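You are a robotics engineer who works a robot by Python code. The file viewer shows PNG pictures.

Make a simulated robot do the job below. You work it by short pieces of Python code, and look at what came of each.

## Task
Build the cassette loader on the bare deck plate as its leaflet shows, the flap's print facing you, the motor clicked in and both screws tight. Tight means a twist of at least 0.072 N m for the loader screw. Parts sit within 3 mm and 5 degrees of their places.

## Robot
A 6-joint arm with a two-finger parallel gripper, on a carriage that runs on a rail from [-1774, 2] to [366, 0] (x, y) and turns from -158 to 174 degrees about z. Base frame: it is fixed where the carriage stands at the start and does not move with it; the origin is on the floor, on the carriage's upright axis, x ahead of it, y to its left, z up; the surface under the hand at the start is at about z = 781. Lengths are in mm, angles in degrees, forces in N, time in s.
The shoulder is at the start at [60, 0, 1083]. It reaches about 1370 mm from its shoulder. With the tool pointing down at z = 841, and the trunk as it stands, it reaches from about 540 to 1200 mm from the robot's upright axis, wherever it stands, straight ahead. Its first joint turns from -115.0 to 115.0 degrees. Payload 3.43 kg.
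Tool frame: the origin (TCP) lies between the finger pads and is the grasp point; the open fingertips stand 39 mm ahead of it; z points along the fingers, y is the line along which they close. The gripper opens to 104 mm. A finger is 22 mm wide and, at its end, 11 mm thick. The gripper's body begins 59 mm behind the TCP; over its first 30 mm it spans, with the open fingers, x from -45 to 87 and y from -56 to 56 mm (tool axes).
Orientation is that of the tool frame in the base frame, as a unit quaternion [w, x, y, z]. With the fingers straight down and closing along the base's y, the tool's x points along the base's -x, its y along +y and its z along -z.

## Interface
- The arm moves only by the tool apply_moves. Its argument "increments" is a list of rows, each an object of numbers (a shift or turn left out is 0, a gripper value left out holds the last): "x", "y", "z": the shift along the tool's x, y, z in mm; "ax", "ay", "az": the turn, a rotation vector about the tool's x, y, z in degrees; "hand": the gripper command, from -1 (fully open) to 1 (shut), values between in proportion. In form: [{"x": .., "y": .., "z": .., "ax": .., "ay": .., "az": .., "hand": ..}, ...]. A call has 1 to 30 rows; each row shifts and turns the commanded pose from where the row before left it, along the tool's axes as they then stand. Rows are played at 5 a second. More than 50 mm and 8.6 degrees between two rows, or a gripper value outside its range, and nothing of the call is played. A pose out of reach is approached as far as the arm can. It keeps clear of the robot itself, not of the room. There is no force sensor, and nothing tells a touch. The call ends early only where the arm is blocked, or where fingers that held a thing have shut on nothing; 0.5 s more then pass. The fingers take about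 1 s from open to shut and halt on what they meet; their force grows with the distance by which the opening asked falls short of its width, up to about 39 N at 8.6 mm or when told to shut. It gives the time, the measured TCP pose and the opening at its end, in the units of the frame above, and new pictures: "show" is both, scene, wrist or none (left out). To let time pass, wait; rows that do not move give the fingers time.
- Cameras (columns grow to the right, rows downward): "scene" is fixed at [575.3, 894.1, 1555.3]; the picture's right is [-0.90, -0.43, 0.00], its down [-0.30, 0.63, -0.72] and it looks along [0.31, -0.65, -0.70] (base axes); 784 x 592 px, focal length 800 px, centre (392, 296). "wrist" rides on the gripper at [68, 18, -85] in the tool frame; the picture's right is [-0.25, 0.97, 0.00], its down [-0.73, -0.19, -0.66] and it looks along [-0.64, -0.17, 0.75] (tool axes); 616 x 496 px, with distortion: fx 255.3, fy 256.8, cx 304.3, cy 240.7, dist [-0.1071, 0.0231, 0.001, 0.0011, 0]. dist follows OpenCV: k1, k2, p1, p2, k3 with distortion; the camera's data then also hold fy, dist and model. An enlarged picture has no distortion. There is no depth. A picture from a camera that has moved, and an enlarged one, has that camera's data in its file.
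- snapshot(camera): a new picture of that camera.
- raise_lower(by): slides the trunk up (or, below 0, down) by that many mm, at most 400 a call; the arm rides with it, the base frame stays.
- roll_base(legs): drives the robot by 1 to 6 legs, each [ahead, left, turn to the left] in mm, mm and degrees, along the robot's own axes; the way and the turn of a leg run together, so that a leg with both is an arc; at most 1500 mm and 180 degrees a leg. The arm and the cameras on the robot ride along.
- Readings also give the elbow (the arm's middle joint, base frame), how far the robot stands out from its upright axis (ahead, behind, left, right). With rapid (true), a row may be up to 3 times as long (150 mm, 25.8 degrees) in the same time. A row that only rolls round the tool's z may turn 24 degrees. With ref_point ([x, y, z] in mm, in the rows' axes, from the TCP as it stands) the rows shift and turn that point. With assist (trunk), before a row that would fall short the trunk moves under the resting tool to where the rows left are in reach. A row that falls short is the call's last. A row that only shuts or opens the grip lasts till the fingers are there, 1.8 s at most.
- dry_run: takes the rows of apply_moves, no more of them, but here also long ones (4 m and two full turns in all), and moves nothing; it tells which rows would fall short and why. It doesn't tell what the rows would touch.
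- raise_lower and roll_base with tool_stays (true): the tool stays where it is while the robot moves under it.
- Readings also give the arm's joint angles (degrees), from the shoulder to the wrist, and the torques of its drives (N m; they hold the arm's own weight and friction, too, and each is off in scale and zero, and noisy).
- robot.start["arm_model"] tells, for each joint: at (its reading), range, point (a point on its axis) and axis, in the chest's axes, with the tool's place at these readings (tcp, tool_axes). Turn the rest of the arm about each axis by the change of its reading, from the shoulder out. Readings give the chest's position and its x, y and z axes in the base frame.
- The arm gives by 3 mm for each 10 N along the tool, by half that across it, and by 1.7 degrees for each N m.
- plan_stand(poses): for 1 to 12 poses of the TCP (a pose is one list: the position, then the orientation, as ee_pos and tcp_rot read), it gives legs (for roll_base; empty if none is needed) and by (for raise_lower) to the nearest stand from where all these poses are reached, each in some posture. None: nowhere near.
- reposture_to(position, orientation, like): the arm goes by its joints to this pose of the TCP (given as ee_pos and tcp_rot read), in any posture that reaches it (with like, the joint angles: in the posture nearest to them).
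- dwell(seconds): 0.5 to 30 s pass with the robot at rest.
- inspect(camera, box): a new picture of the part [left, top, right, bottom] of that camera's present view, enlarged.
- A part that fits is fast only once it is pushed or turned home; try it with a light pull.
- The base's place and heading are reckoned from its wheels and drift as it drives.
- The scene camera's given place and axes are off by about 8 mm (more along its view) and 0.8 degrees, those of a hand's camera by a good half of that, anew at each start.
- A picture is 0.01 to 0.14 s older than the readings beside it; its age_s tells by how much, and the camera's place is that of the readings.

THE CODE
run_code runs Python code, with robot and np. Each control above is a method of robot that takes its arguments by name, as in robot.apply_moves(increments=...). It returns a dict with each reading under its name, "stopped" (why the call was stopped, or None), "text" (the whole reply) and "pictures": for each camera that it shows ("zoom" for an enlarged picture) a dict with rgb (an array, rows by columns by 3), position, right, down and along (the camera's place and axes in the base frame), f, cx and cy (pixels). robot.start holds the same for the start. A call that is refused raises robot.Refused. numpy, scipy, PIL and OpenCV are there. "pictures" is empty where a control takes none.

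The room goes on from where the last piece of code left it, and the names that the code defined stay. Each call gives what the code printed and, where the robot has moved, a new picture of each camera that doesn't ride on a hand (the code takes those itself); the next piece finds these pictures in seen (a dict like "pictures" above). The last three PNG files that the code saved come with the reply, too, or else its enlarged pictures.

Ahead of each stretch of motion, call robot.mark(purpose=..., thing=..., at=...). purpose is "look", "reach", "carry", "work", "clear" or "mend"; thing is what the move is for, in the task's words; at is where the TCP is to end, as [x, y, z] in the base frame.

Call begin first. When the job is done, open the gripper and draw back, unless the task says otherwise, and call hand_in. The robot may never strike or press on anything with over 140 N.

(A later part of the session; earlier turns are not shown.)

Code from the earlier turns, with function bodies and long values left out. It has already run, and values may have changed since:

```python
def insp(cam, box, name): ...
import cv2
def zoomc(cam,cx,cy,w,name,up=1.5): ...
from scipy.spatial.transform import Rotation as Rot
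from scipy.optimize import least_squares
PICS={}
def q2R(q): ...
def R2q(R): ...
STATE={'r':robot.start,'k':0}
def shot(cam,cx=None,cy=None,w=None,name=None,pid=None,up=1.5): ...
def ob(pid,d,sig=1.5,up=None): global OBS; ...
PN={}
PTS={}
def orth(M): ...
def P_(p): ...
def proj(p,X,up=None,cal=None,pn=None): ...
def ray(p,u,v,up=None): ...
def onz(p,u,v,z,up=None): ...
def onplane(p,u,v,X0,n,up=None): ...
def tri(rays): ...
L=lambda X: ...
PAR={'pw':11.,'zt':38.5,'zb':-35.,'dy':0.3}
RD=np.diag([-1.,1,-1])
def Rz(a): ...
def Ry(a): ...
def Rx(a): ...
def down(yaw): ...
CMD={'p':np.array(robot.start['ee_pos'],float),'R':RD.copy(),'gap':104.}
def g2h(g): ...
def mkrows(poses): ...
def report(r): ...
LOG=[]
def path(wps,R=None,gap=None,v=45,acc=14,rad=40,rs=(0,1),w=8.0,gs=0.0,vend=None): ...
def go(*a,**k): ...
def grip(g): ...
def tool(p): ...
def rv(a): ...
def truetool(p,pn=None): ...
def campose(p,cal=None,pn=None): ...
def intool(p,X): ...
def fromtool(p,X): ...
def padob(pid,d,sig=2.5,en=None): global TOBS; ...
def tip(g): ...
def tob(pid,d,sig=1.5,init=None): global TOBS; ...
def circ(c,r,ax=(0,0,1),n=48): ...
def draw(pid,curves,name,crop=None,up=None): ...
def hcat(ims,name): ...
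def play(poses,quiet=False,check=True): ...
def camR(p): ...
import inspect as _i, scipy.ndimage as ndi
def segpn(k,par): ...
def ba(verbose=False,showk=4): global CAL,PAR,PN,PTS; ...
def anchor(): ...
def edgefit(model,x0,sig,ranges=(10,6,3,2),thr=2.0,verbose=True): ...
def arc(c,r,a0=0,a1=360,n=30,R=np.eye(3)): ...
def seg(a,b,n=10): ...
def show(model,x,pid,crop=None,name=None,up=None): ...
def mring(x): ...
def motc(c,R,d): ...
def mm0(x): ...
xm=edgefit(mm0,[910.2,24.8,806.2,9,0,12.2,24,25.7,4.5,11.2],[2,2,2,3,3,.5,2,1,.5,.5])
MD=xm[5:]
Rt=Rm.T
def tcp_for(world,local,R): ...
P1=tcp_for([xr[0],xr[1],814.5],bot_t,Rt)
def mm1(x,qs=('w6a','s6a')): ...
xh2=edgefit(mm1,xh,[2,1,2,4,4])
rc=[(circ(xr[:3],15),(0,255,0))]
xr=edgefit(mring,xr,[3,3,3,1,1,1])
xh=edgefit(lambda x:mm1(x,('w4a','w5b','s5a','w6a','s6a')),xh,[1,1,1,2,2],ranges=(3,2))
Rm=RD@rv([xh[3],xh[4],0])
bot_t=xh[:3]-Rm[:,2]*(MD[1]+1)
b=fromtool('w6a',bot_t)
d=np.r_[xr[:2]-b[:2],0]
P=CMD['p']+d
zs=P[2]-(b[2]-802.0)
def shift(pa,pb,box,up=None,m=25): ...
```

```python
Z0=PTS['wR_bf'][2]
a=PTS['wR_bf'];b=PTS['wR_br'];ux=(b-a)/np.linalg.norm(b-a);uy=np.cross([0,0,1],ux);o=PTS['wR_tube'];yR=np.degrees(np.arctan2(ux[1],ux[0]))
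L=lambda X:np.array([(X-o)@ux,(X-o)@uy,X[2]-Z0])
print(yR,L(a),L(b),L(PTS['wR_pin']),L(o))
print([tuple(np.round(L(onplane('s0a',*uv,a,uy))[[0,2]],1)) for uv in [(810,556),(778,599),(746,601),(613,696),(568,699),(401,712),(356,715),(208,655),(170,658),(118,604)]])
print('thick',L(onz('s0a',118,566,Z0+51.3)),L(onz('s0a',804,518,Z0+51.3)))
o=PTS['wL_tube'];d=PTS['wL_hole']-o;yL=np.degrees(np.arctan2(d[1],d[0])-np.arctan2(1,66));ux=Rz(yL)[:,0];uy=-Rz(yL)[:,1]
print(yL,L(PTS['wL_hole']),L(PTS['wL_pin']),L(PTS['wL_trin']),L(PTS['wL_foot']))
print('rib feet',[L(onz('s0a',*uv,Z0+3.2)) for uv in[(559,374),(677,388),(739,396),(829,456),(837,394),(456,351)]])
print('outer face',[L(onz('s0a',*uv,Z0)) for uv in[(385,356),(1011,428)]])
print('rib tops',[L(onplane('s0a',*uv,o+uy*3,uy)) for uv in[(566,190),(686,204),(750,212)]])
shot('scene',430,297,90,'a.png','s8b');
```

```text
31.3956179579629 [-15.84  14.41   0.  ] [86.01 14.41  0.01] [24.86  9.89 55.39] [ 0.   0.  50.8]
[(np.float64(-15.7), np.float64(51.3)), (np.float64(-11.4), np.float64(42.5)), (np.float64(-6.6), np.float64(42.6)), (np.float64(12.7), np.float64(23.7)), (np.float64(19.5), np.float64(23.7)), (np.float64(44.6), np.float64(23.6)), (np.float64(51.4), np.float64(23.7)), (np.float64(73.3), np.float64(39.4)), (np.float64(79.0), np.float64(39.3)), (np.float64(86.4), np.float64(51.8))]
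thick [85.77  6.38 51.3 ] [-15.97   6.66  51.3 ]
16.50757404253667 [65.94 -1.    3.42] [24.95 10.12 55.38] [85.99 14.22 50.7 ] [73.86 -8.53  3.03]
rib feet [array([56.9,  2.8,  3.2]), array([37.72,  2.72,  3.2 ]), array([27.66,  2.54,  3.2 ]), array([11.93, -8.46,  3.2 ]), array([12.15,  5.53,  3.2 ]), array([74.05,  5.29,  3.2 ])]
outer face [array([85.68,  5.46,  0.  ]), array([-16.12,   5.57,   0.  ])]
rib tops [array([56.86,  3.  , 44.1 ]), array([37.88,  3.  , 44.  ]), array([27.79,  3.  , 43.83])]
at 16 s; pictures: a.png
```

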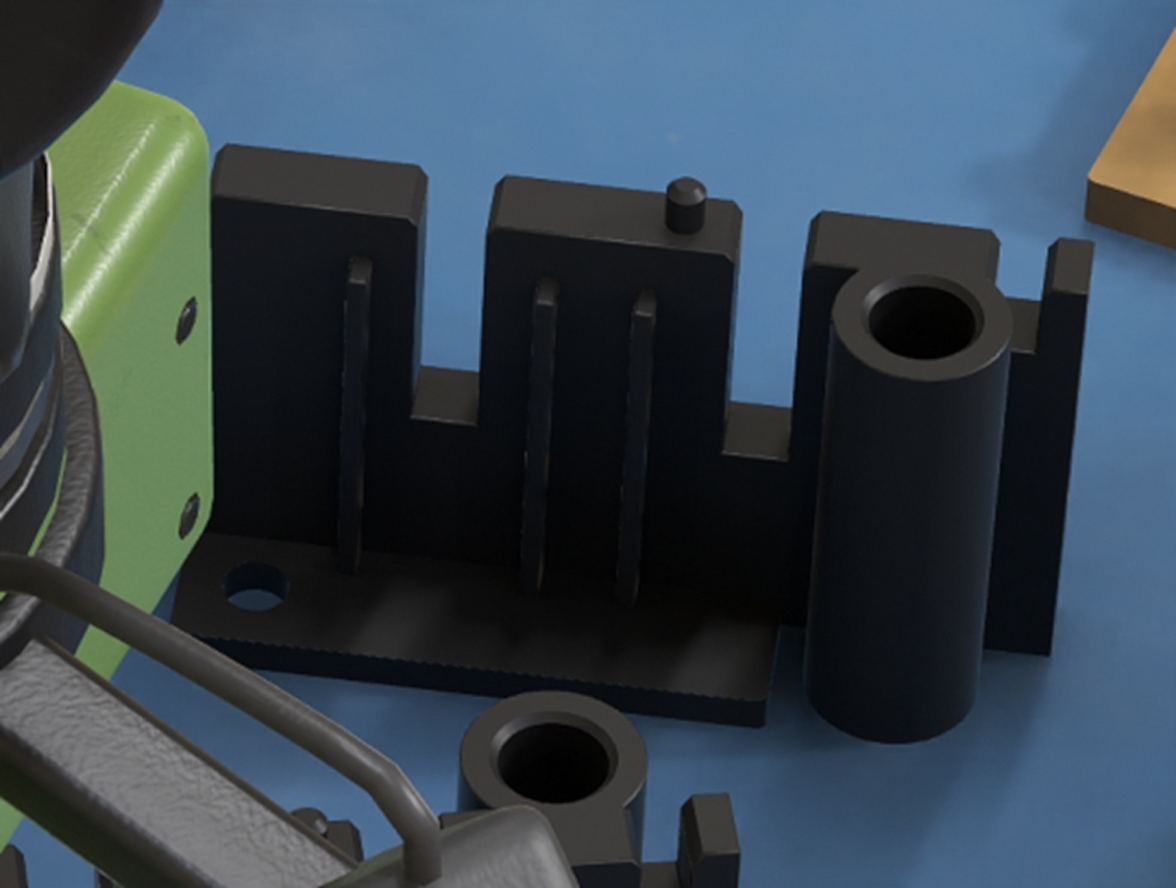

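```python
robot.mark(purpose='clear',thing='motor',at=[float(P[0]),float(P[1]),895.])
play([(np.array([P[0],P[1],840.8]),CMD['R'],None),(np.array([P[0],P[1],840.8]),CMD['R'],33)])
G=np.r_[(PTS['wR_tube']+Rz(yR)@[33,9,0])[:2],827.2]
robot.mark(purpose='reach',thing='right side wall',at=G.tolist())
up=CMD['p']-CMD['R'][:,2]*62
go([up,[G[0],G[1],900],[G[0],G[1],876]],R=down(yR),gap=30,rs=(.3,.9),rad=22,v=35,acc=12)
shot('wrist',300,150,250,'a.png','w10a',up=2);shot('scene',400,345,130,'b.png','s10a');print(STATE['k'])
```

```text
t 16.9 stopped None ee [867.0, 344.1, 842.1] err [ 0.57 -0.33  1.3 ] rot err [-0.03 -0.21 -0.1 ] gap 32.3
  q [0.6, 56.3, 0.0, 92.7, -4.3, 32.2, 25.7] tau [-0.24, -70.31, -1.71, -8.45, 0.05, 0.52, -0.33] chest [0.8, 0.2, 1082.6]
t 19.3 stopped None ee [852.8, 266.4, 876.0] err [-0.38 -1.82  0.  ] rot err [-0.17  0.19 -0.07] gap 29.7
  q [5.6, 51.9, 0.0, 99.2, -0.4, 29.1, -13.8] tau [0.28, -67.18, -1.69, -8.79, 0.19, 0.32, -0.26] chest [0.9, 0.2, 1082.6]
10
at 19 s; pictures: scene, a.png, b.png
```

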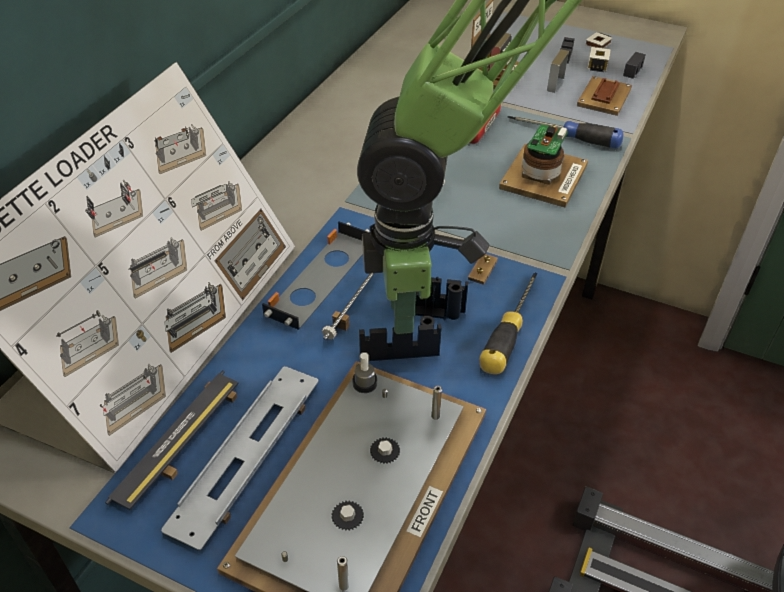

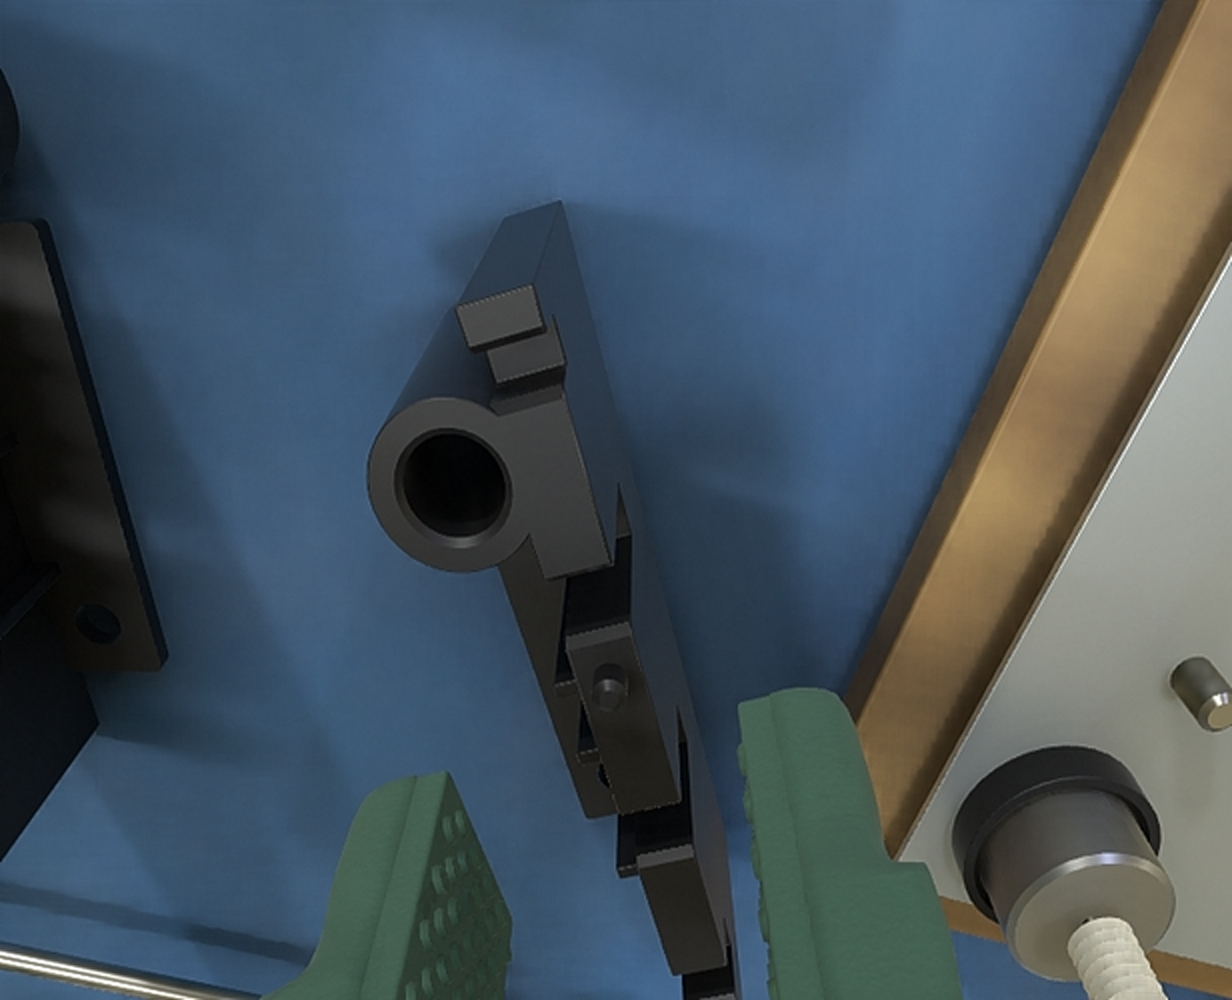

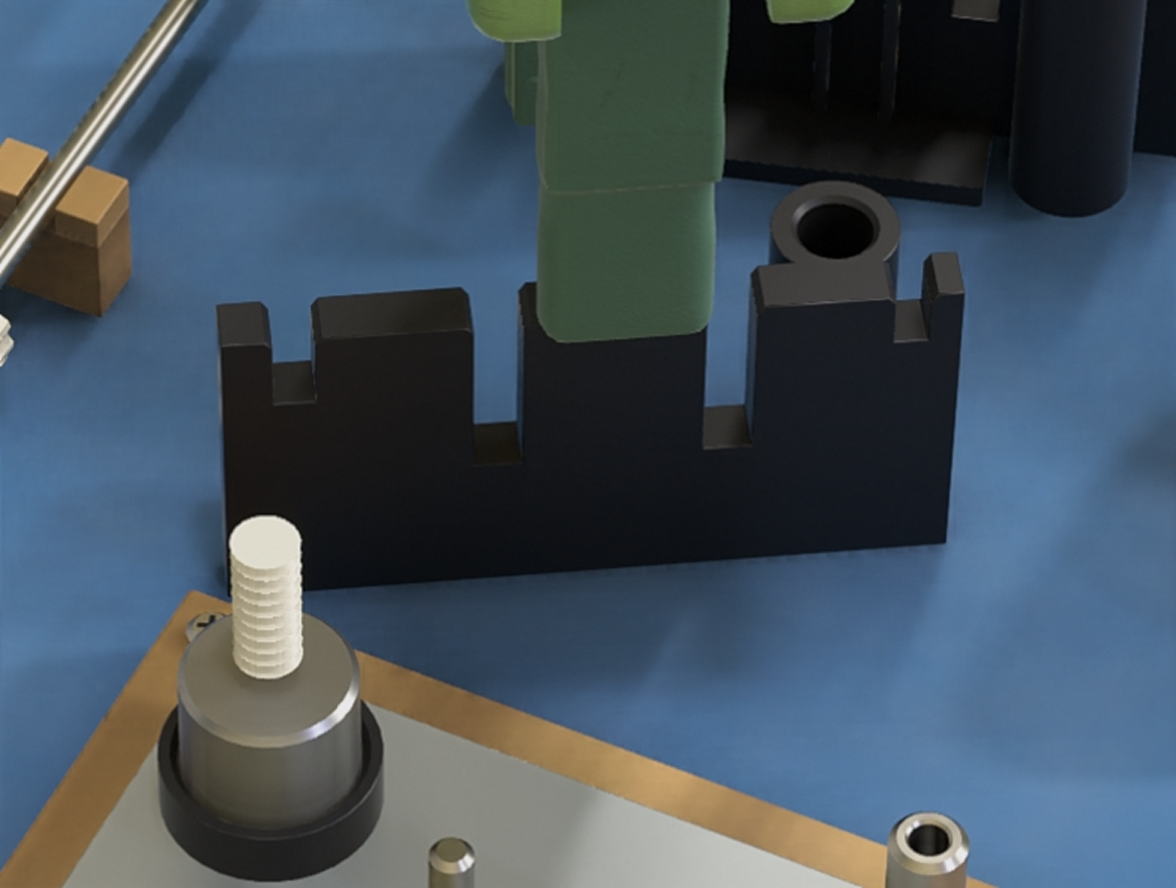

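```python
ob('w10a',dict(wR_tube=(453,489),wR_pin=(608,691),wR_bf=(561,201),pinR=(1219,714),wL_hole=(98,623),wR_tf=(532,285),wR_tfo=(456,309)),1.5)
ob('s10a',dict(wR_tube=(835,229),wR_bf=(946,542),wR_tf=(964,293),wR_tfo=(958,252),pinR=(452,851),postR=(927,837)),1.2)
def autog(pid,names=('g1','g2','g3','g4')):
    p=PICS[pid];d={};g=p['rgb'].astype(float)
    for n in names:
        X=fromtool(pid,[PAR[n+a] for a in 'xyz']);uv=proj(pid,X);r=int(5*p['f']/np.linalg.norm(X-campose(p)[1]));u,v=int(uv[0]),int(uv[1])
        if min(u,v)<r or u+r>=g.shape[1] or v+r>=g.shape[0]: continue
        c=g[v-r:v+r,u-r:u+r];m=(c[...,1]-c[...,2]);m=m<.5*np.percentile(m,70);lab,k=ndi.label(ndi.binary_fill_holes(m))
        if not k: continue
        j=np.argmax(np.bincount(lab.ravel())[1:])+1;yy,xx=np.nonzero(lab==j)
        if .03<len(xx)/(4*r*r)<.2 and xx.min()>0 and yy.min()>0 and max(xx.max(),yy.max())<2*r-1: d[n]=((u-r+xx.mean()+.5)*p['up']-.5,(v-r+yy.mean()+.5)*p['up']-.5)
    tob(pid,d,1);print(pid,'body screws',{n:tuple(np.round(np.array(d[n])-proj(pid,fromtool(pid,[PAR[n+a] for a in 'xyz']),p['up']),1).tolist()) for n in d})
def look(cam,X,w,name=None,pid=None,up=None):
    full=dict(PICS['s0' if cam=='scene' else 'w0']);full['k']=STATE['k'];u,v=proj(full,np.array(X,float))
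    return shot(cam,float(u),float(v),w,name,pid,up or (1.5 if cam=='scene' else 2))
def body():
    pid='s%dg'%STATE['k'];look('scene',CMD['p']+CMD['R']@[0,57,-93],130,None,pid);autog(pid)
body()
ba(['post','pin','wR','plRR']);anchor()
print('worm top',onplane('s10a',266,542,[866.74,343.54,0],[.47,-.88,0]))
hcat([draw('s10g',[],None,(300,200,900,700))],'a.png')
```

```text
s10g body screws {'g1': (-6.7, -1.7), 'g2': (-6.7, -2.0), 'g3': (-5.6, -2.0), 'g4': (-5.4, -2.2)}
cost 79.9 dof 231
scene [-0.4  -6.69  6.46 -0.39  0.44 -0.19] [1.21 1.42 1.84 0.06 0.06 0.08]
wrist [ 2.18 -3.35  5.4   0.58  0.3   0.11] [0.16 0.66 0.8  0.07 0.07 0.05]
{'pw': 10.72, 'zt': 38.13, 'zb': -31.04, 'dy': 0.68, 'e50': -9.71, 'e38': -12.0, 'Sx': -0.35, 'Sy': 0.21, 'Sz': 0.68, 'Sa': -0.19, 'Sb': 0.06, 'Sc': -0.09, 'e24': -14.56}
 pn 4 [ 0.76 -0.6   0.77  0.   -0.06 -0.04]
 pn 5 [ 0.3  -0.17  0.09  0.09  0.01 -0.01]
 pn 6 [-0.29  0.01 -0.32 -0.01 -0.05  0.05]
 pn 10 [-0.01  0.17  0.27 -0.06  0.05 -0.04]
  outlier w1 (1, 1, 'zb') [[-0.76  2.96]]
  outlier w4a (1, 1, 'zt') [[ 2.59 -2.18]]
wR_tube [829.28 243.51 834.43] [0.4  0.4  1.08]
wR_bf [808.36 247.33 783.51] [0.42 0.42 1.11]
wR_br [895.18 300.29 783.52] [0.52 0.47 1.11]
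postR [770.56 351.37 854.24] [0.46 0.54 1.16]
postL [770.54 578.96 854.25] [0.71 0.84 1.16]
pinL [836.58 579.88 815.  ] [0.77 0.85 1.24]
wR_pin [845.19 264.83 838.99] [0.43 0.43 1.1 ]
pinR [836.29 350.33 814.61] [0.51 0.5  1.12]
plRR [884.09 323.62 802.39] [0.54 0.5  1.17]
wR_tf [808.49 247.16 834.69] [0.4  0.42 1.11]
wR_tfo [812.32 240.73 835.04] [0.41 0.42 1.12]
worm top [866.22 343.26 853.58]
at 19 s; pictures: a.png
```

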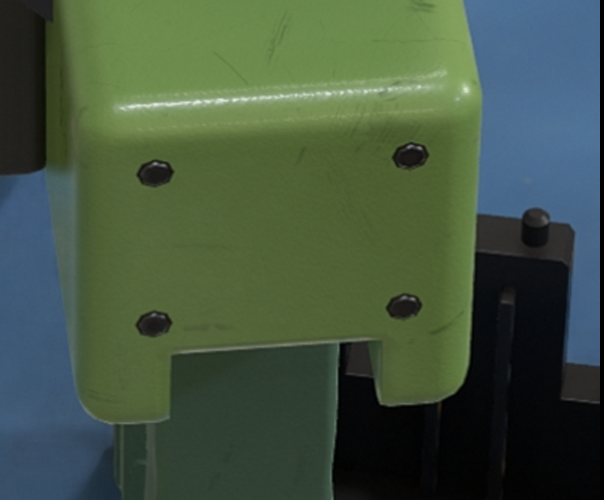

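```python
def pose_from(pids_pts,tpts,k):
    def f(n):
        pn=dict(PN);pn[k]=n;r=[]
        for pid,X,uv in pids_pts: r.append((proj(pid,X,PICS[pid]['up'],None,pn)-uv)/1.5)
        for pid,g,uv in tpts:
            R,t=truetool(pid,pn);r.append((proj(pid,t+R@[PAR[g+a] for a in 'xyz'],1.5)-uv)/1.)
        return np.r_[np.ravel(r),n[3:]/.1]
    return least_squares(f,np.zeros(6)).x
print(pose_from([('w7a',PTS['pinR'],(606,271))],[('s7a',g,uv) for g,uv in dict(g1=(122,350),g2=(354,433),g3=(138,486),g4=(366,568)).items()],7))
for l in LOG: print(l[0],l[3]['joint torques'])
```

```text
[-0.5  -0.    7.61  0.01 -0.1   0.06]
1 [-0.56, -65.89, -1.22, -7.2, 0.08, 0.15, -0.31]
2 [-1.37, -68.91, -2.45, -6.64, -0.09, 0.13, -0.41]
3 [1.23, -65.84, -1.24, -6.41, 0.33, 0.1, -0.21]
4 [-0.42, -66.82, -1.82, -9.42, 0.06, 0.14, -0.07]
6 [0.55, -68.08, 0.06, -8.01, -0.03, 0.29, -0.2]
7 [-1.22, -57.74, -1.28, -5.6, 0.5, -0.52, -0.27]
8 [-0.29, -75.02, -1.53, -9.85, 0.13, 0.25, -0.25]
9 [-0.24, -70.31, -1.71, -8.45, 0.05, 0.52, -0.33]
10 [0.28, -67.18, -1.69, -8.79, 0.19, 0.32, -0.26]
at 19 s; pictures: none, as the robot has not moved
```

```python
for n in ('matC','worm2','wR_bf','plRR','plFR','wL_foot','wL_hole','blk1','blk2','blk4','tr2','tr4','sdTip'): print(n,PTS[n])
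xm=edgefit(mm0,xm,[2,2,2,3,3,.5,2,1,.5,.5]);xr=edgefit(mring,xr,[3,3,3,1,1,1])
def mat(x): return [(q,seg([a,x[0]+x[2]*(a-910),x[1]],[b,x[0]+x[2]*(b-910),x[1]],20)) for q,a,b in(('w1a',860,895),('w1a',950,1020),('w2a',888,896),('s1a',935,990),('s2a',830,890),('s0b',790,860),('s0b',900,935))]
xe=edgefit(mat,[31.5,782.5,0],[3,3,.02])
print(tri([ray('s10a',266,542),(np.array([xr[0],xr[1],800.]),np.array([0,0,1.]))]))
```

```text
matC [704.62  31.07 781.69]
worm2 [910.22  20.96 831.92]
wR_bf [808.36 247.33 783.51]
plRR [884.09 323.62 802.39]
plFR [746.46 323.85 802.64]
wL_foot [888.74 201.09 786.61]
wL_hole [883.22 191.66 786.93]
blk1 [828.06  42.76 788.15]
blk2 [804.2   42.94 788.44]
blk4 [828.09  98.68 788.4 ]
tr2 [993.04 286.18 804.88]
tr4 [983.95  90.51 803.46]
sdTip [745.24  48.07 787.7 ]
edgefit [910.37  24.83 805.72   8.48  -0.31  12.03  23.07  26.61   4.51  11.97] sd [0.04 0.02 0.05 0.07 0.12 0.07 0.09 0.06 0.03 0.03] med px 0.24 n 280
edgefit [866.25 343.42 811.63  15.   803.25  12.69] sd [0.03 0.03 0.1  0.03 0.1  0.06] med px 0.23 n 186
edgefit [ 30.61 781.66  -0.  ] sd [0.03 0.04 0.  ] med px 0.2 n 130
(array([866.21, 343.4 , 853.72]), [0.053664274645232296, 0.053664274645436584])
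at 19 s; pictures: none, as the robot has not moved
```

```python
G=np.r_[(PTS['wR_tube']+Rz(yR)@[33,9,0])[:2],827.5]
go([G+[0,0,25],G],R=down(yR),v=20,acc=8,rad=15,rs=(0,.5))
grip(0)
k=STATE['k'];print(k)
shot('wrist',300,190,330,'a.png','w12a',up=2);shot('scene',400,335,130,'b.png','s12a');body()
```

```text
t 20.6 stopped None ee [852.6, 266.8, 828.3] err [-0.16 -1.59  0.8 ] rot err [-0.28  0.16 -0.07] gap 29.7
  q [5.6, 55.3, 0.0, 99.0, -0.5, 25.9, -13.6] tau [0.42, -66.43, -1.95, -7.67, 0.28, 0.25, -0.25] chest [0.7, 0.1, 1082.5]
t 21.4 stopped None ee [852.6, 266.7, 828.2] err [-0.16 -1.69  0.7 ] rot err [-0.08 -0.14  0.07] gap 11.9
  q [5.6, 55.3, 0.0, 99.2, -0.4, 25.4, -14.1] tau [-1.47, -68.7, -0.34, -7.59, 0.39, 0.08, -0.21] chest [0.8, 0.2, 1082.5]
12
s12g body screws {'g1': (-3.4, 2.2), 'g2': (-3.2, 2.1), 'g3': (-3.6, 1.4), 'g4': (-3.9, 1.4)}
at 21 s; pictures: scene, a.png, b.png
```

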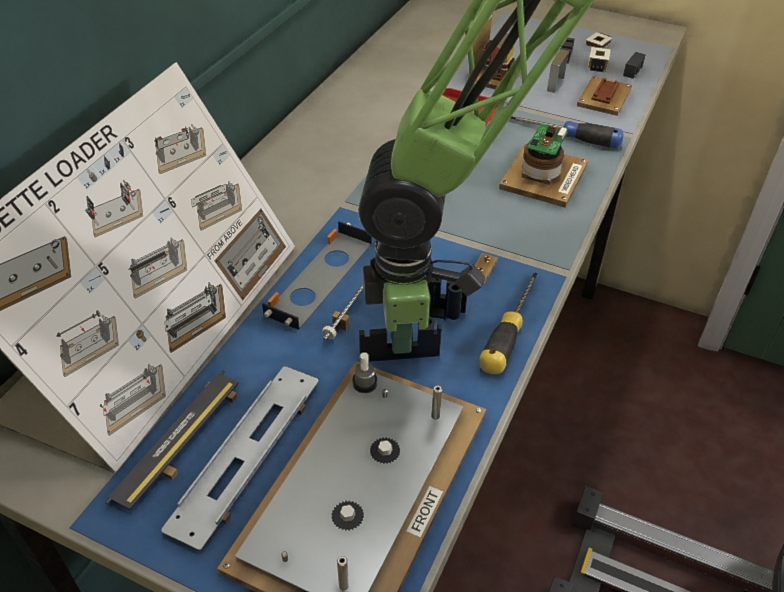

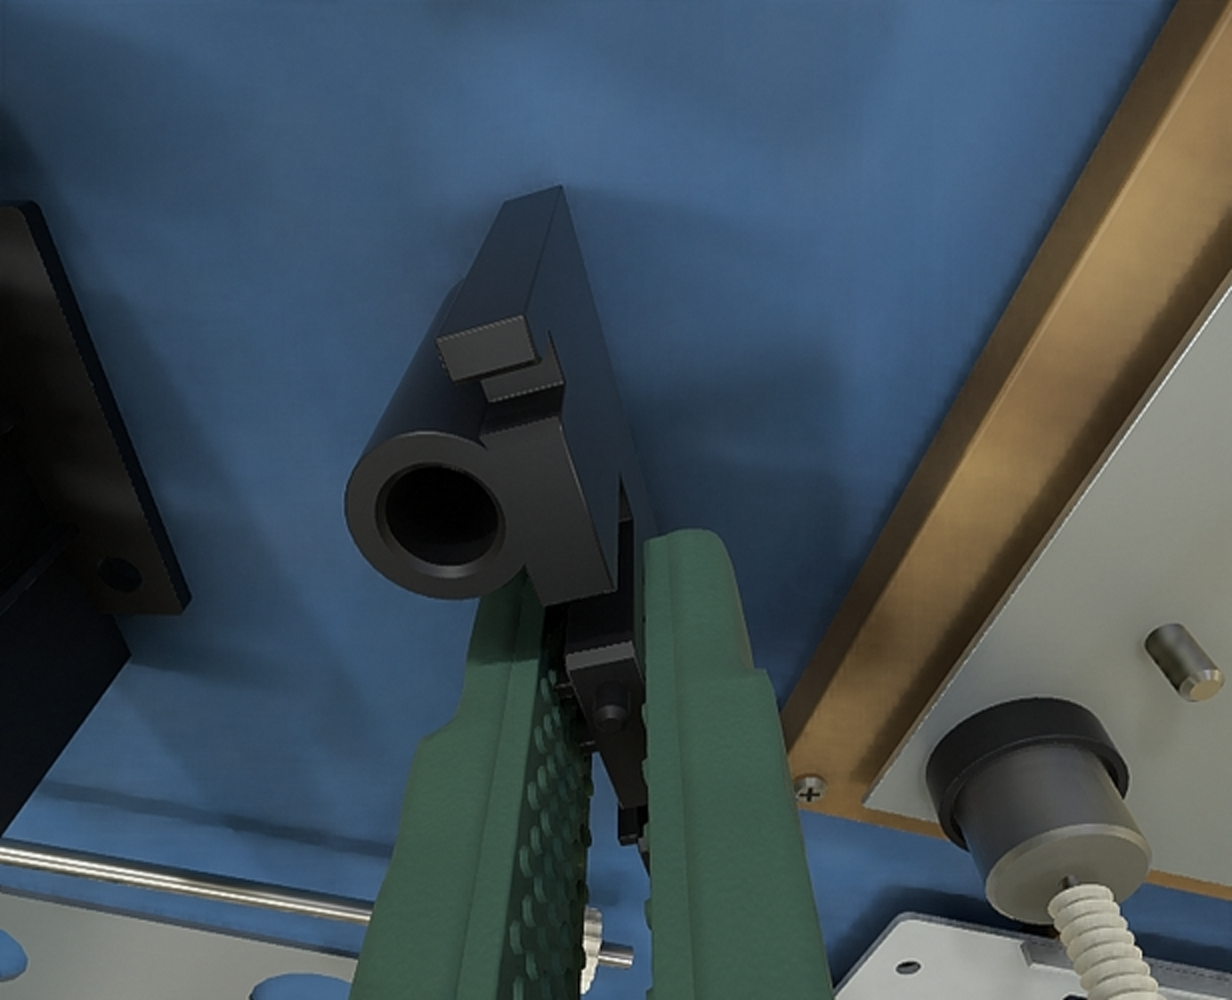

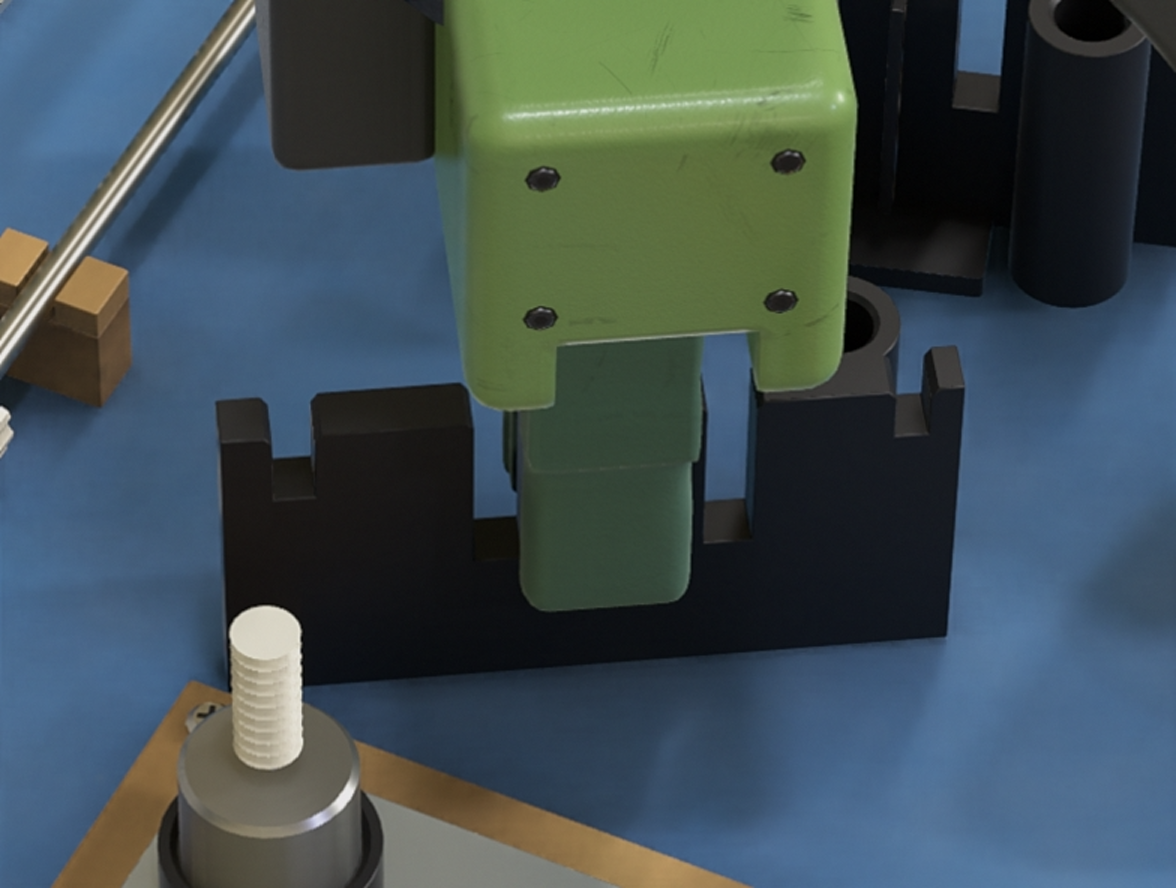

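```python
def wall_edges(kind,D,s=1):
    x0,x1,yo,yi,zb,zt,ztube,rt=D; S=np.array([1,s,1])
    if kind=='wR': E=[seg([x0,yo,zb+1],[x0,yo,zb+30]),seg([x0,yo+.7,zb],[x0,yi-.7,zb],6),seg([x0+1,yi,zb],[25,yi,zb],14),arc([0,0,ztube],rt,-95,-10,16),arc([0,0,ztube],rt,170,250,12),seg([x0,yo+.7,zt],[x0,yi-.7,zt],6),seg([-5,yi,zt],[11,yi,zt],8),seg([x0,yi,zb+2],[x0,yi,zt-2])]
    if kind=='sR': E=[seg([x0+2,yi,zb],[70,yi,zb],25),seg([x0,yi,zb+2],[x0,yi,zt-2],12),seg([x1,yi,zb+14],[x1,yi,zt-2],12),seg([53,yo,zt],[71,yo,zt],8)]
    return [e*S for e in E]
def mw0(x):
    R=Rz(x[2]);o=np.array([x[0],x[1],782.2]);return [(q,e@R.T+o) for q,kd in(('w10a','wR'),('s10a','sR')) for e in wall_edges(kd,x[3:])]
xw=edgefit(mw0,[*PTS['wR_tube'][:2],yR,-16,86,6.3,14.2,1.2,52.7,52.4,9],[1,1,1]+[.7]*8,ranges=(4,3,2));WD=xw[3:]
Rt,t=truetool('w12a'); HAND={'o':intool('w12a',[xw[0],xw[1],782.2]),'R':Rt.T@Rz(xw[2])}
def inhand(q,x): 
    Rt,t=truetool(q);return Rt@HAND['R']@rv(x[3:6]),t+Rt@(HAND['o']+HAND['R']@x[:3])
def mwh(views,s=1):
    def m(x):
        out=[]
        for q,kd in views:
            R,o=inhand(q,x);out+=[(q,e@R.T+o) for e in wall_edges(kd,WD,s)]
        return out
    return m
def sethand(x): HAND['o']=HAND['o']+HAND['R']@x[:3];HAND['R']=HAND['R']@rv(x[3:6])
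m=mwh([('w12a','wR'),('s12a','sR')]);x=edgefit(m,np.zeros(6),[1]*6,ranges=(5,3,2));sethand(x)
def place(o,R): Rt=R@HAND['R'].T;return np.array(o,float)-Rt@HAND['o'],Rt
DZ=802.45
Pt,Rt=place([*PTS['postR'][:2],859],np.eye(3));print(Pt,np.degrees(Rot.from_matrix(Rt@RD.T).as_rotvec()))
robot.mark(purpose='carry',thing='right side wall',at=(Pt-[0,0,859-DZ]).tolist())
go([[G[0],G[1],925],[Pt[0],Pt[1],925],Pt],R=Rt,rs=(.35,.9),rad=[25,15],v=30,acc=10)
k=STATE['k'];print(k)
shot('wrist',300,150,300,'a.png','w13a',up=2);look('scene',[800,355,870],150,'b.png','s13a');body()
```

```text
edgefit [829.26 243.52  31.42 -15.93  85.87   6.34  14.02   0.91  52.88  52.38   8.96] sd [0.23 0.09 0.08 0.18 0.19 0.19 0.18 0.1  0.16 0.61 0.08] med px 0.16 n 150
edgefit [ 0.01 -0.   -0.77 -0.7  -0.49  0.16] sd [0.1  0.1  0.14 0.09 0.11 0.14] med px 0.37 n 143
[803.98 359.69 904.89] [ 0.7   0.49 -0.19]
t 23.9 stopped None ee [803.8, 357.8, 905.8] err [-0.18 -1.89  0.91] rot err [0.11 0.19 0.07] gap 11.9
  q [-1.2, 49.3, 0.0, 101.0, 1.9, 30.0, 22.4] tau [-1.41, -64.09, -1.17, -7.41, 0.0, 0.21, -0.44] chest [0.7, 0.1, 1082.5]
13
s13g body screws {'g1': (-9.1, -7.2), 'g2': (-9.1, -8.3), 'g3': (-7.8, -6.5), 'g4': (-8.2, -7.7)}
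at 24 s; pictures: scene, a.png, b.png
```

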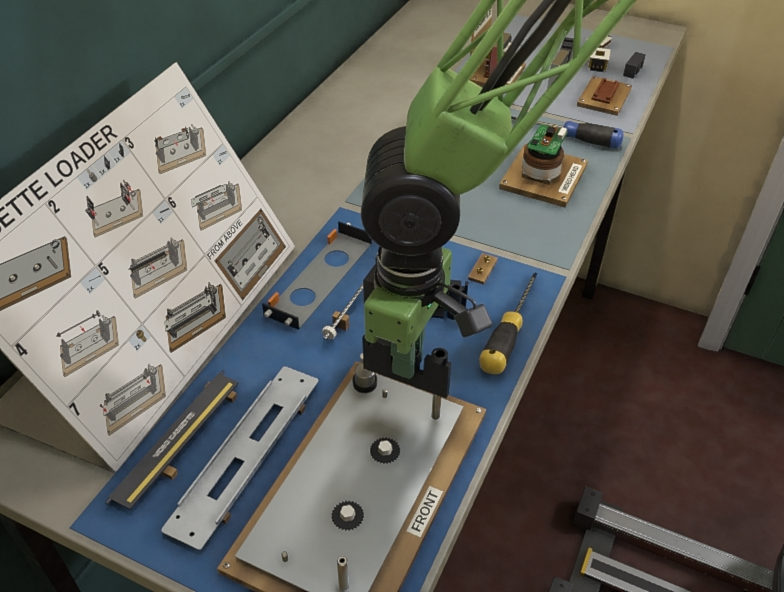

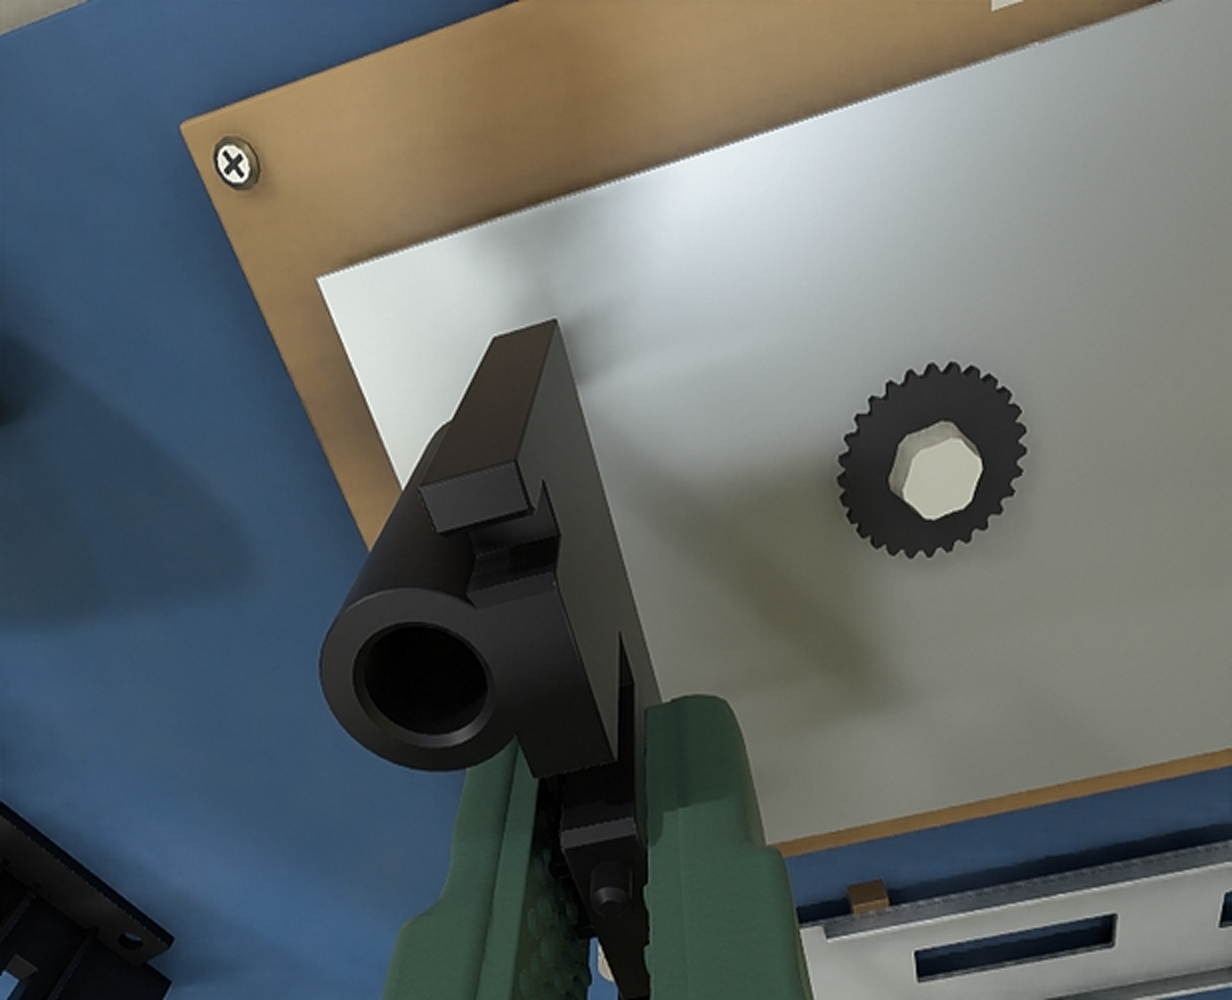

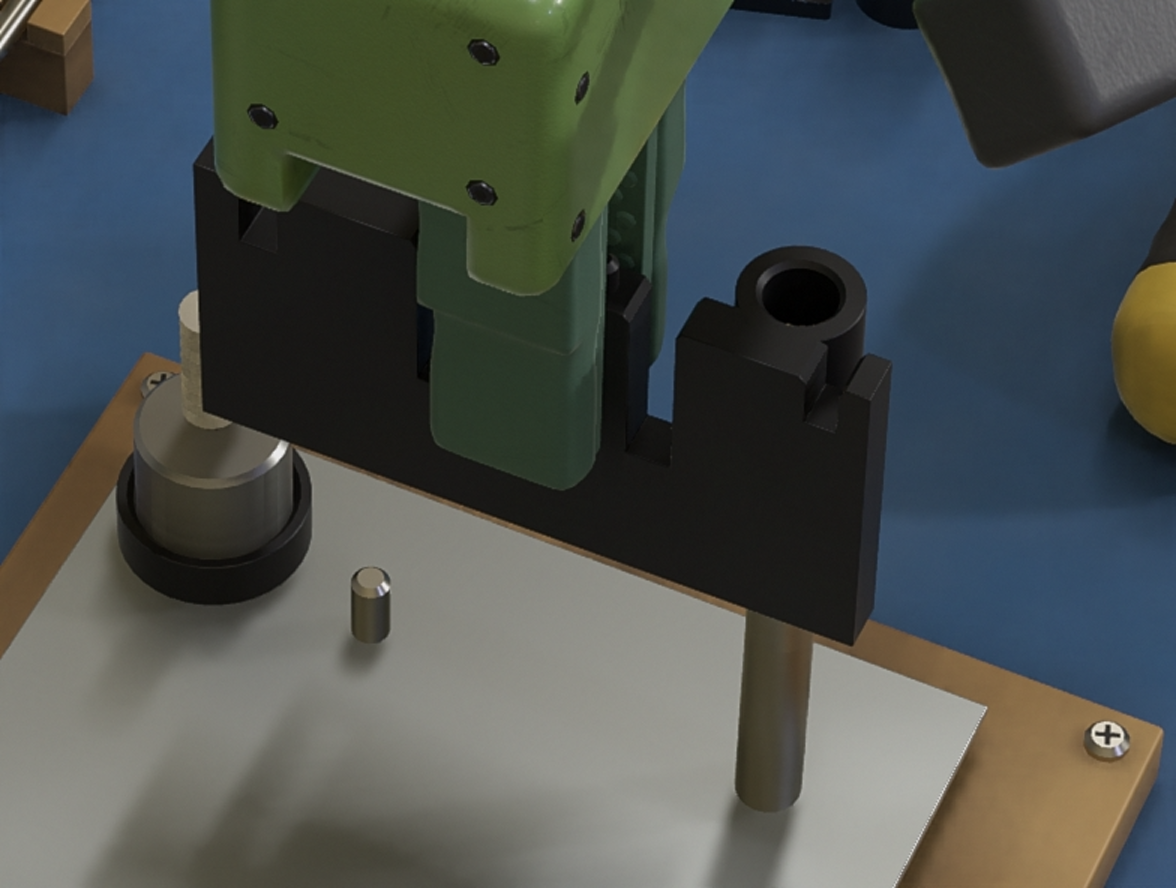

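```python
PSIG=[0.6,0.15]
ob('w13a',dict(bsFR=(232,163),plFR=(316,279),reelR=(942,478),wL_hole=(131,941)),1.3)
ob('s13a',dict(bsFR=(1108,734),plFR=(988,708),pinR=(371,578)),1.2)
ob('w12a',dict(bsRR=(809,794),plRR=(863,804),pinR=(1204,689),wL_hole=(119,575),tpRF=(908,967)),1.3)
ba(['post','pin','pl']);anchor()
_we=wall_edges
def wall_edges(kind,D,s=1):
    x0,x1,yo,yi,zb,zt,ztube,rt=D; S=np.array([1,s,1])
    if kind=='sR2': return [seg([x0+2,yi,zb],[84,yi,zb],25),seg([x0,yo,zb+2],[x0,yo,zt-2],12),seg([x1,yi,zb+2],[x1,yi,zt-2],12),arc([0,0,ztube],rt,160,320,16),seg([x0,yo+.7,zb],[x0,yi-.7,zb],6)]
    return _we(kind,D,s)
xw=edgefit(mw0,xw,[1,1,1]+[.7]*8,ranges=(4,3,2));WD=xw[3:]
m=mwh([('w13a','wR'),('s13a','sR2')]);x=edgefit(m,np.zeros(6),[1]*6,ranges=(6,4,3,2));sethand(x)
R,o=inhand('w13a',np.zeros(6));print('tube-post',o-PTS['postR'],'hole-pin',o+R@[66,-1,0]-PTS['pinR'],'tilt',np.degrees(Rot.from_matrix(R).as_rotvec()))
hcat([show(m,np.zeros(6),'w13a',(300,290,700,800)),show(m,np.zeros(6),'s13a',(170,130,920,670))],'a.png')
```

```text
cost 82.4 dof 271
scene [-0.61 -5.8   6.27 -0.35  0.45 -0.22] [1.5  1.6  2.12 0.08 0.08 0.09]
wrist [ 2.22 -3.35  5.36  0.57  0.27  0.12] [0.18 0.66 0.8  0.08 0.08 0.05]
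{'pw': 10.71, 'zt': 38.11, 'zb': -31.08, 'dy': 0.69, 'e50': -9.7, 'e38': -12.0, 'Sx': 0.21, 'Sy': 0.11, 'Sz': -0.02, 'Sa': -0.01, 'Sb': -0.01, 'Sc': 0.04, 'e24': -14.54}
 pn 6 [-0.54 -0.01 -0.48  0.04 -0.11  0.1 ]
 pn 10 [-0.31  0.16  0.31 -0.13  0.12 -0.1 ]
 pn 12 [ 0.41  0.34  0.11 -0.09 -0.15  0.04]
 pn 13 [ 0.36 -0.12  0.52 -0.02  0.19 -0.01]
  outlier w1 (1, 1, 'zb') [[-0.81  2.99]]
  outlier w4a (1, 1, 'zt') [[ 2.61 -2.23]]
postR [770.55 351.31 853.78] [0.57 0.65 1.2 ]
plFR [746.55 323.46 801.91] [0.58 0.65 1.26]
postL [770.4  579.09 853.79] [0.87 0.98 1.2 ]
pinL [836.46 580.   814.48] [0.91 0.99 1.29]
pinR [836.26 350.4  814.43] [0.6  0.61 1.15]
plRR [884.03 323.67 802.05] [0.61 0.59 1.17]
edgefit [829.21 243.54  31.49 -15.93  85.93   6.28  13.95   0.65  52.63  52.32   8.97] sd [0.23 0.09 0.08 0.18 0.18 0.19 0.18 0.11 0.17 0.61 0.08] med px 0.18 n 150
edgefit [-0.95  1.01  0.84  0.65  0.76 -0.25] sd [0.04 0.05 0.07 0.06 0.05 0.06] med px 0.21 n 159
tube-post [-0.53  0.97  6.65] hole-pin [-0.26  0.62 44.91] tilt [ 0.61  0.94 -0.23]
at 24 s; pictures: a.png
```

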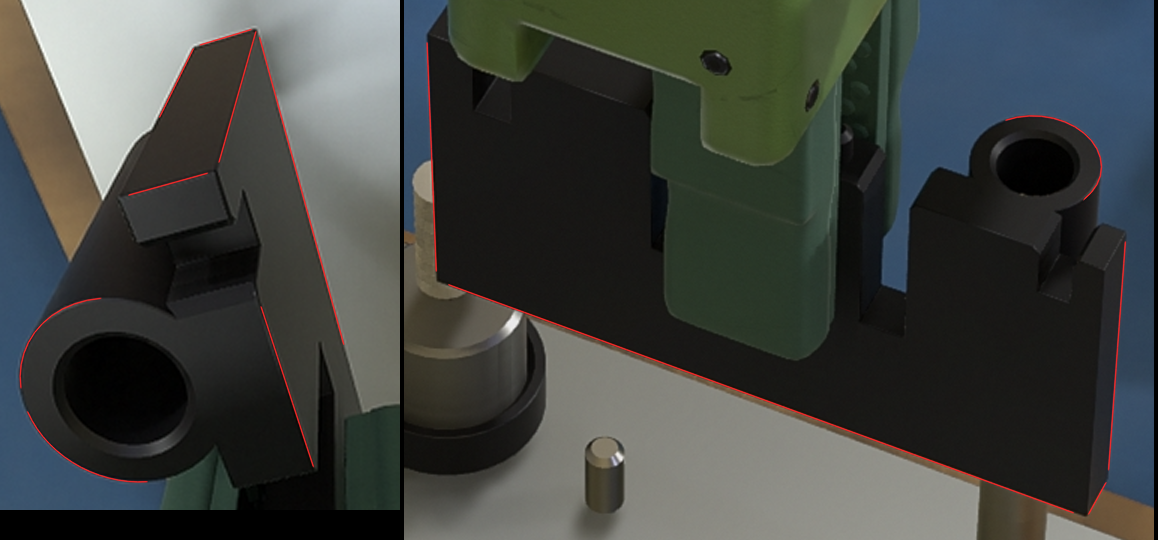

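```python
def corr(q,o_t,R_t):
    R,o=inhand(q,np.zeros(6));D=R_t@R.T
    return np.array(o_t,float)+D@(CMD['p']-o),D@CMD['R']
def zerr(): return STATE['r']['ee_pos'][2]-CMD['p'][2]-0.9
DZ=802.0
Ps,Rs=corr('w13a',[*PTS['postR'][:2],DZ-0.2],np.eye(3))
hs=[57.5,56,54,52,50,47.5,45]
play([(Ps+[0,0,h],Rs,None) for h in hs])
assert zerr()<2.5
play([(Ps+[0,0,h],Rs,None) for h in (41,35,28,21,16,13,11,9,7)])
k=STATE['k'];print(k,zerr())
shot('wrist',300,150,340,'a.png','w15a',up=1.5);look('scene',[800,355,830],150,'b.png','s15a');body()
```

```text
t 25.7 stopped None ee [802.9, 358.0, 891.8] err [-1.03 -1.4   0.11] rot err [ 0.16 -0.35 -0.2 ] gap 11.9
  q [-1.4, 50.0, 0.0, 101.8, -0.1, 27.4, 24.3] tau [0.1, -65.88, -1.31, -7.86, 0.01, 0.2, -0.44] chest [0.8, 0.2, 1082.5]
t 27.8 stopped None ee [804.3, 358.2, 854.0] err [ 0.37 -1.2   0.31] rot err [ 0.16 -0.35 -0.2 ] gap 11.9
  q [-1.4, 52.7, 0.0, 101.8, -0.1, 24.8, 24.3] tau [-0.74, -65.61, -3.35, -7.24, 0.13, 0.03, -0.32] chest [0.8, 0.1, 1082.5]
15 -0.5941760295994755
s15g body screws {'g1': (4.2, -5.8), 'g2': (4.0, -5.0), 'g3': (3.0, -5.4)}
at 28 s; pictures: scene, a.png, b.png
```

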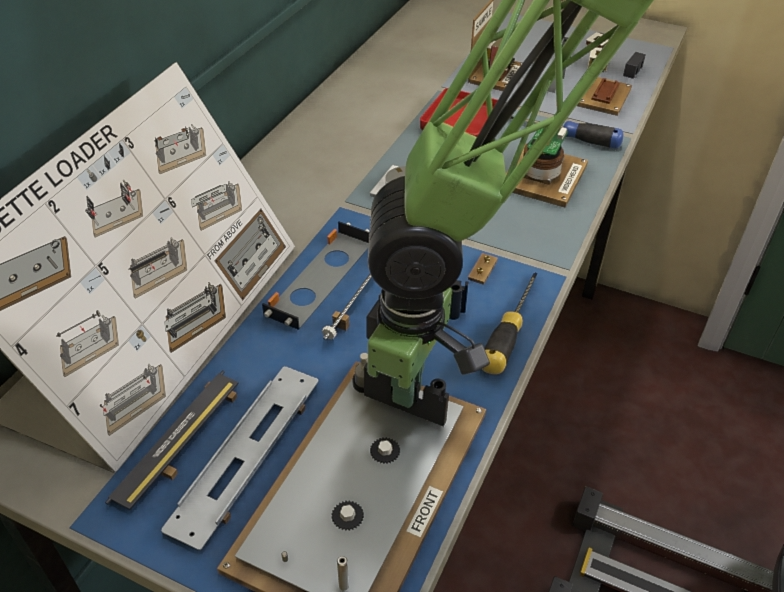

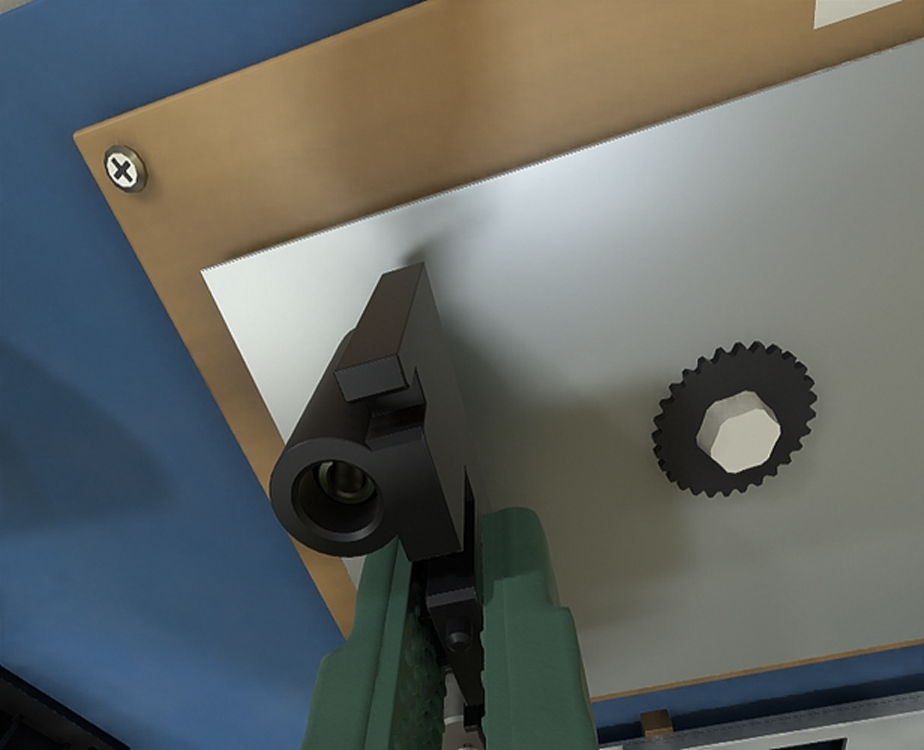

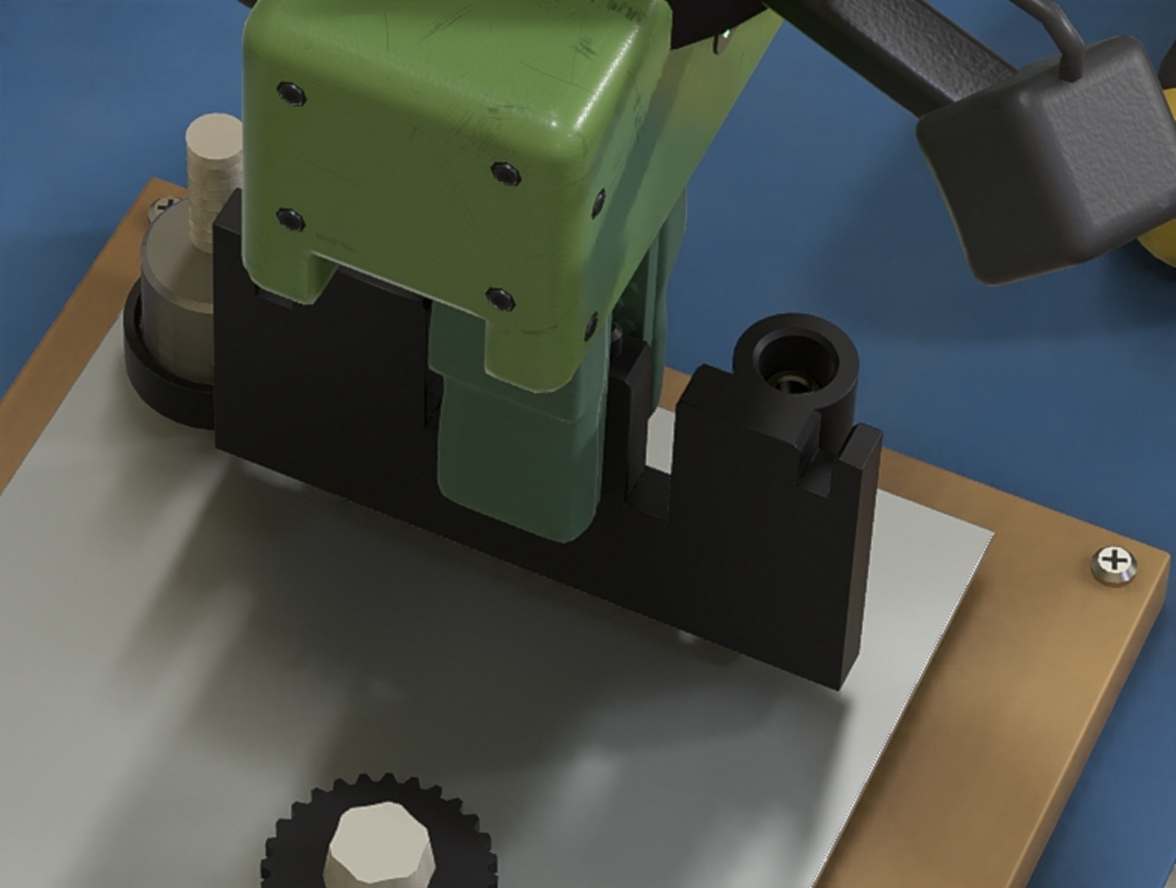

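```python
ob('w15a',dict(bsFR=(122,170),plFR=(200,270),reelR=(745,440)),1.2)
robot.mark(purpose='work',thing='right side wall',at=Ps.tolist())
play([(Ps+[0,0,h],Rs,None) for h in (4.5,2,0,-1.5,-3)])
print('press',zerr());shot('wrist',270,180,170,'c.png','w16a',up=1)
assert 1<zerr()<4.8
robot.mark(purpose='clear',thing='right side wall',at=(Ps+[0,0,50]).tolist())
play([(Ps,Rs,None),(Ps,Rs,26)])
G=np.r_[(PTS['wL_tube']+Rz(yL)@[33,-8.3,0])[:2],827.5]
robot.mark(purpose='reach',thing='left side wall',at=G.tolist())
go([[Ps[0],Ps[1],910],[G[0],G[1],905],[G[0],G[1],876]],R=down(yL),gap=30,rs=(.3,.9),rad=22,v=35,acc=12)
k=STATE['k'];print(k)
shot('wrist',300,150,250,'a.png','w18a',up=2);look('scene',[855,180,810],130,'b.png','s18a');body()
```

```text
t 29.0 stopped None ee [803.1, 357.4, 846.8] err [-0.83 -2.    3.11] rot err [ 0.16  0.34 -0.2 ] gap 11.9
  q [-1.4, 53.3, 0.0, 101.4, 0.1, 25.0, 24.1] tau [0.8, -58.96, -0.28, -3.95, 0.08, -0.08, -0.18] chest [0.5, 0.0, 1082.7]
press 2.205823970400479
t 29.8 stopped None ee [802.3, 357.8, 846.2] err [-1.63 -1.6  -0.49] rot err [ 0.27 -0.12 -0.08] gap 25.7
  q [-1.4, 53.2, 0.0, 101.8, 0.2, 24.3, 24.1] tau [-0.39, -66.71, -1.15, -6.02, 0.3, 0.02, -0.38] chest [0.7, 0.1, 1082.5]
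t 32.3 stopped None ee [853.8, 169.3, 876.4] err [-0.64 -4.07  0.4 ] rot err [ 0.26 -0.19 -0.18] gap 29.6
  q [12.2, 50.9, 0.0, 102.6, 0.6, 26.3, -6.5] tau [1.54, -65.29, -1.69, -7.49, 0.26, -0.01, -0.33] chest [0.8, 0.1, 1082.6]
18
s18g body screws {'g1': (7.9, -4.7), 'g2': (7.7, -4.3), 'g3': (7.2, -4.3), 'g4': (7.2, -4.0)}
at 32 s; pictures: scene, c.png, a.png, b.png
```

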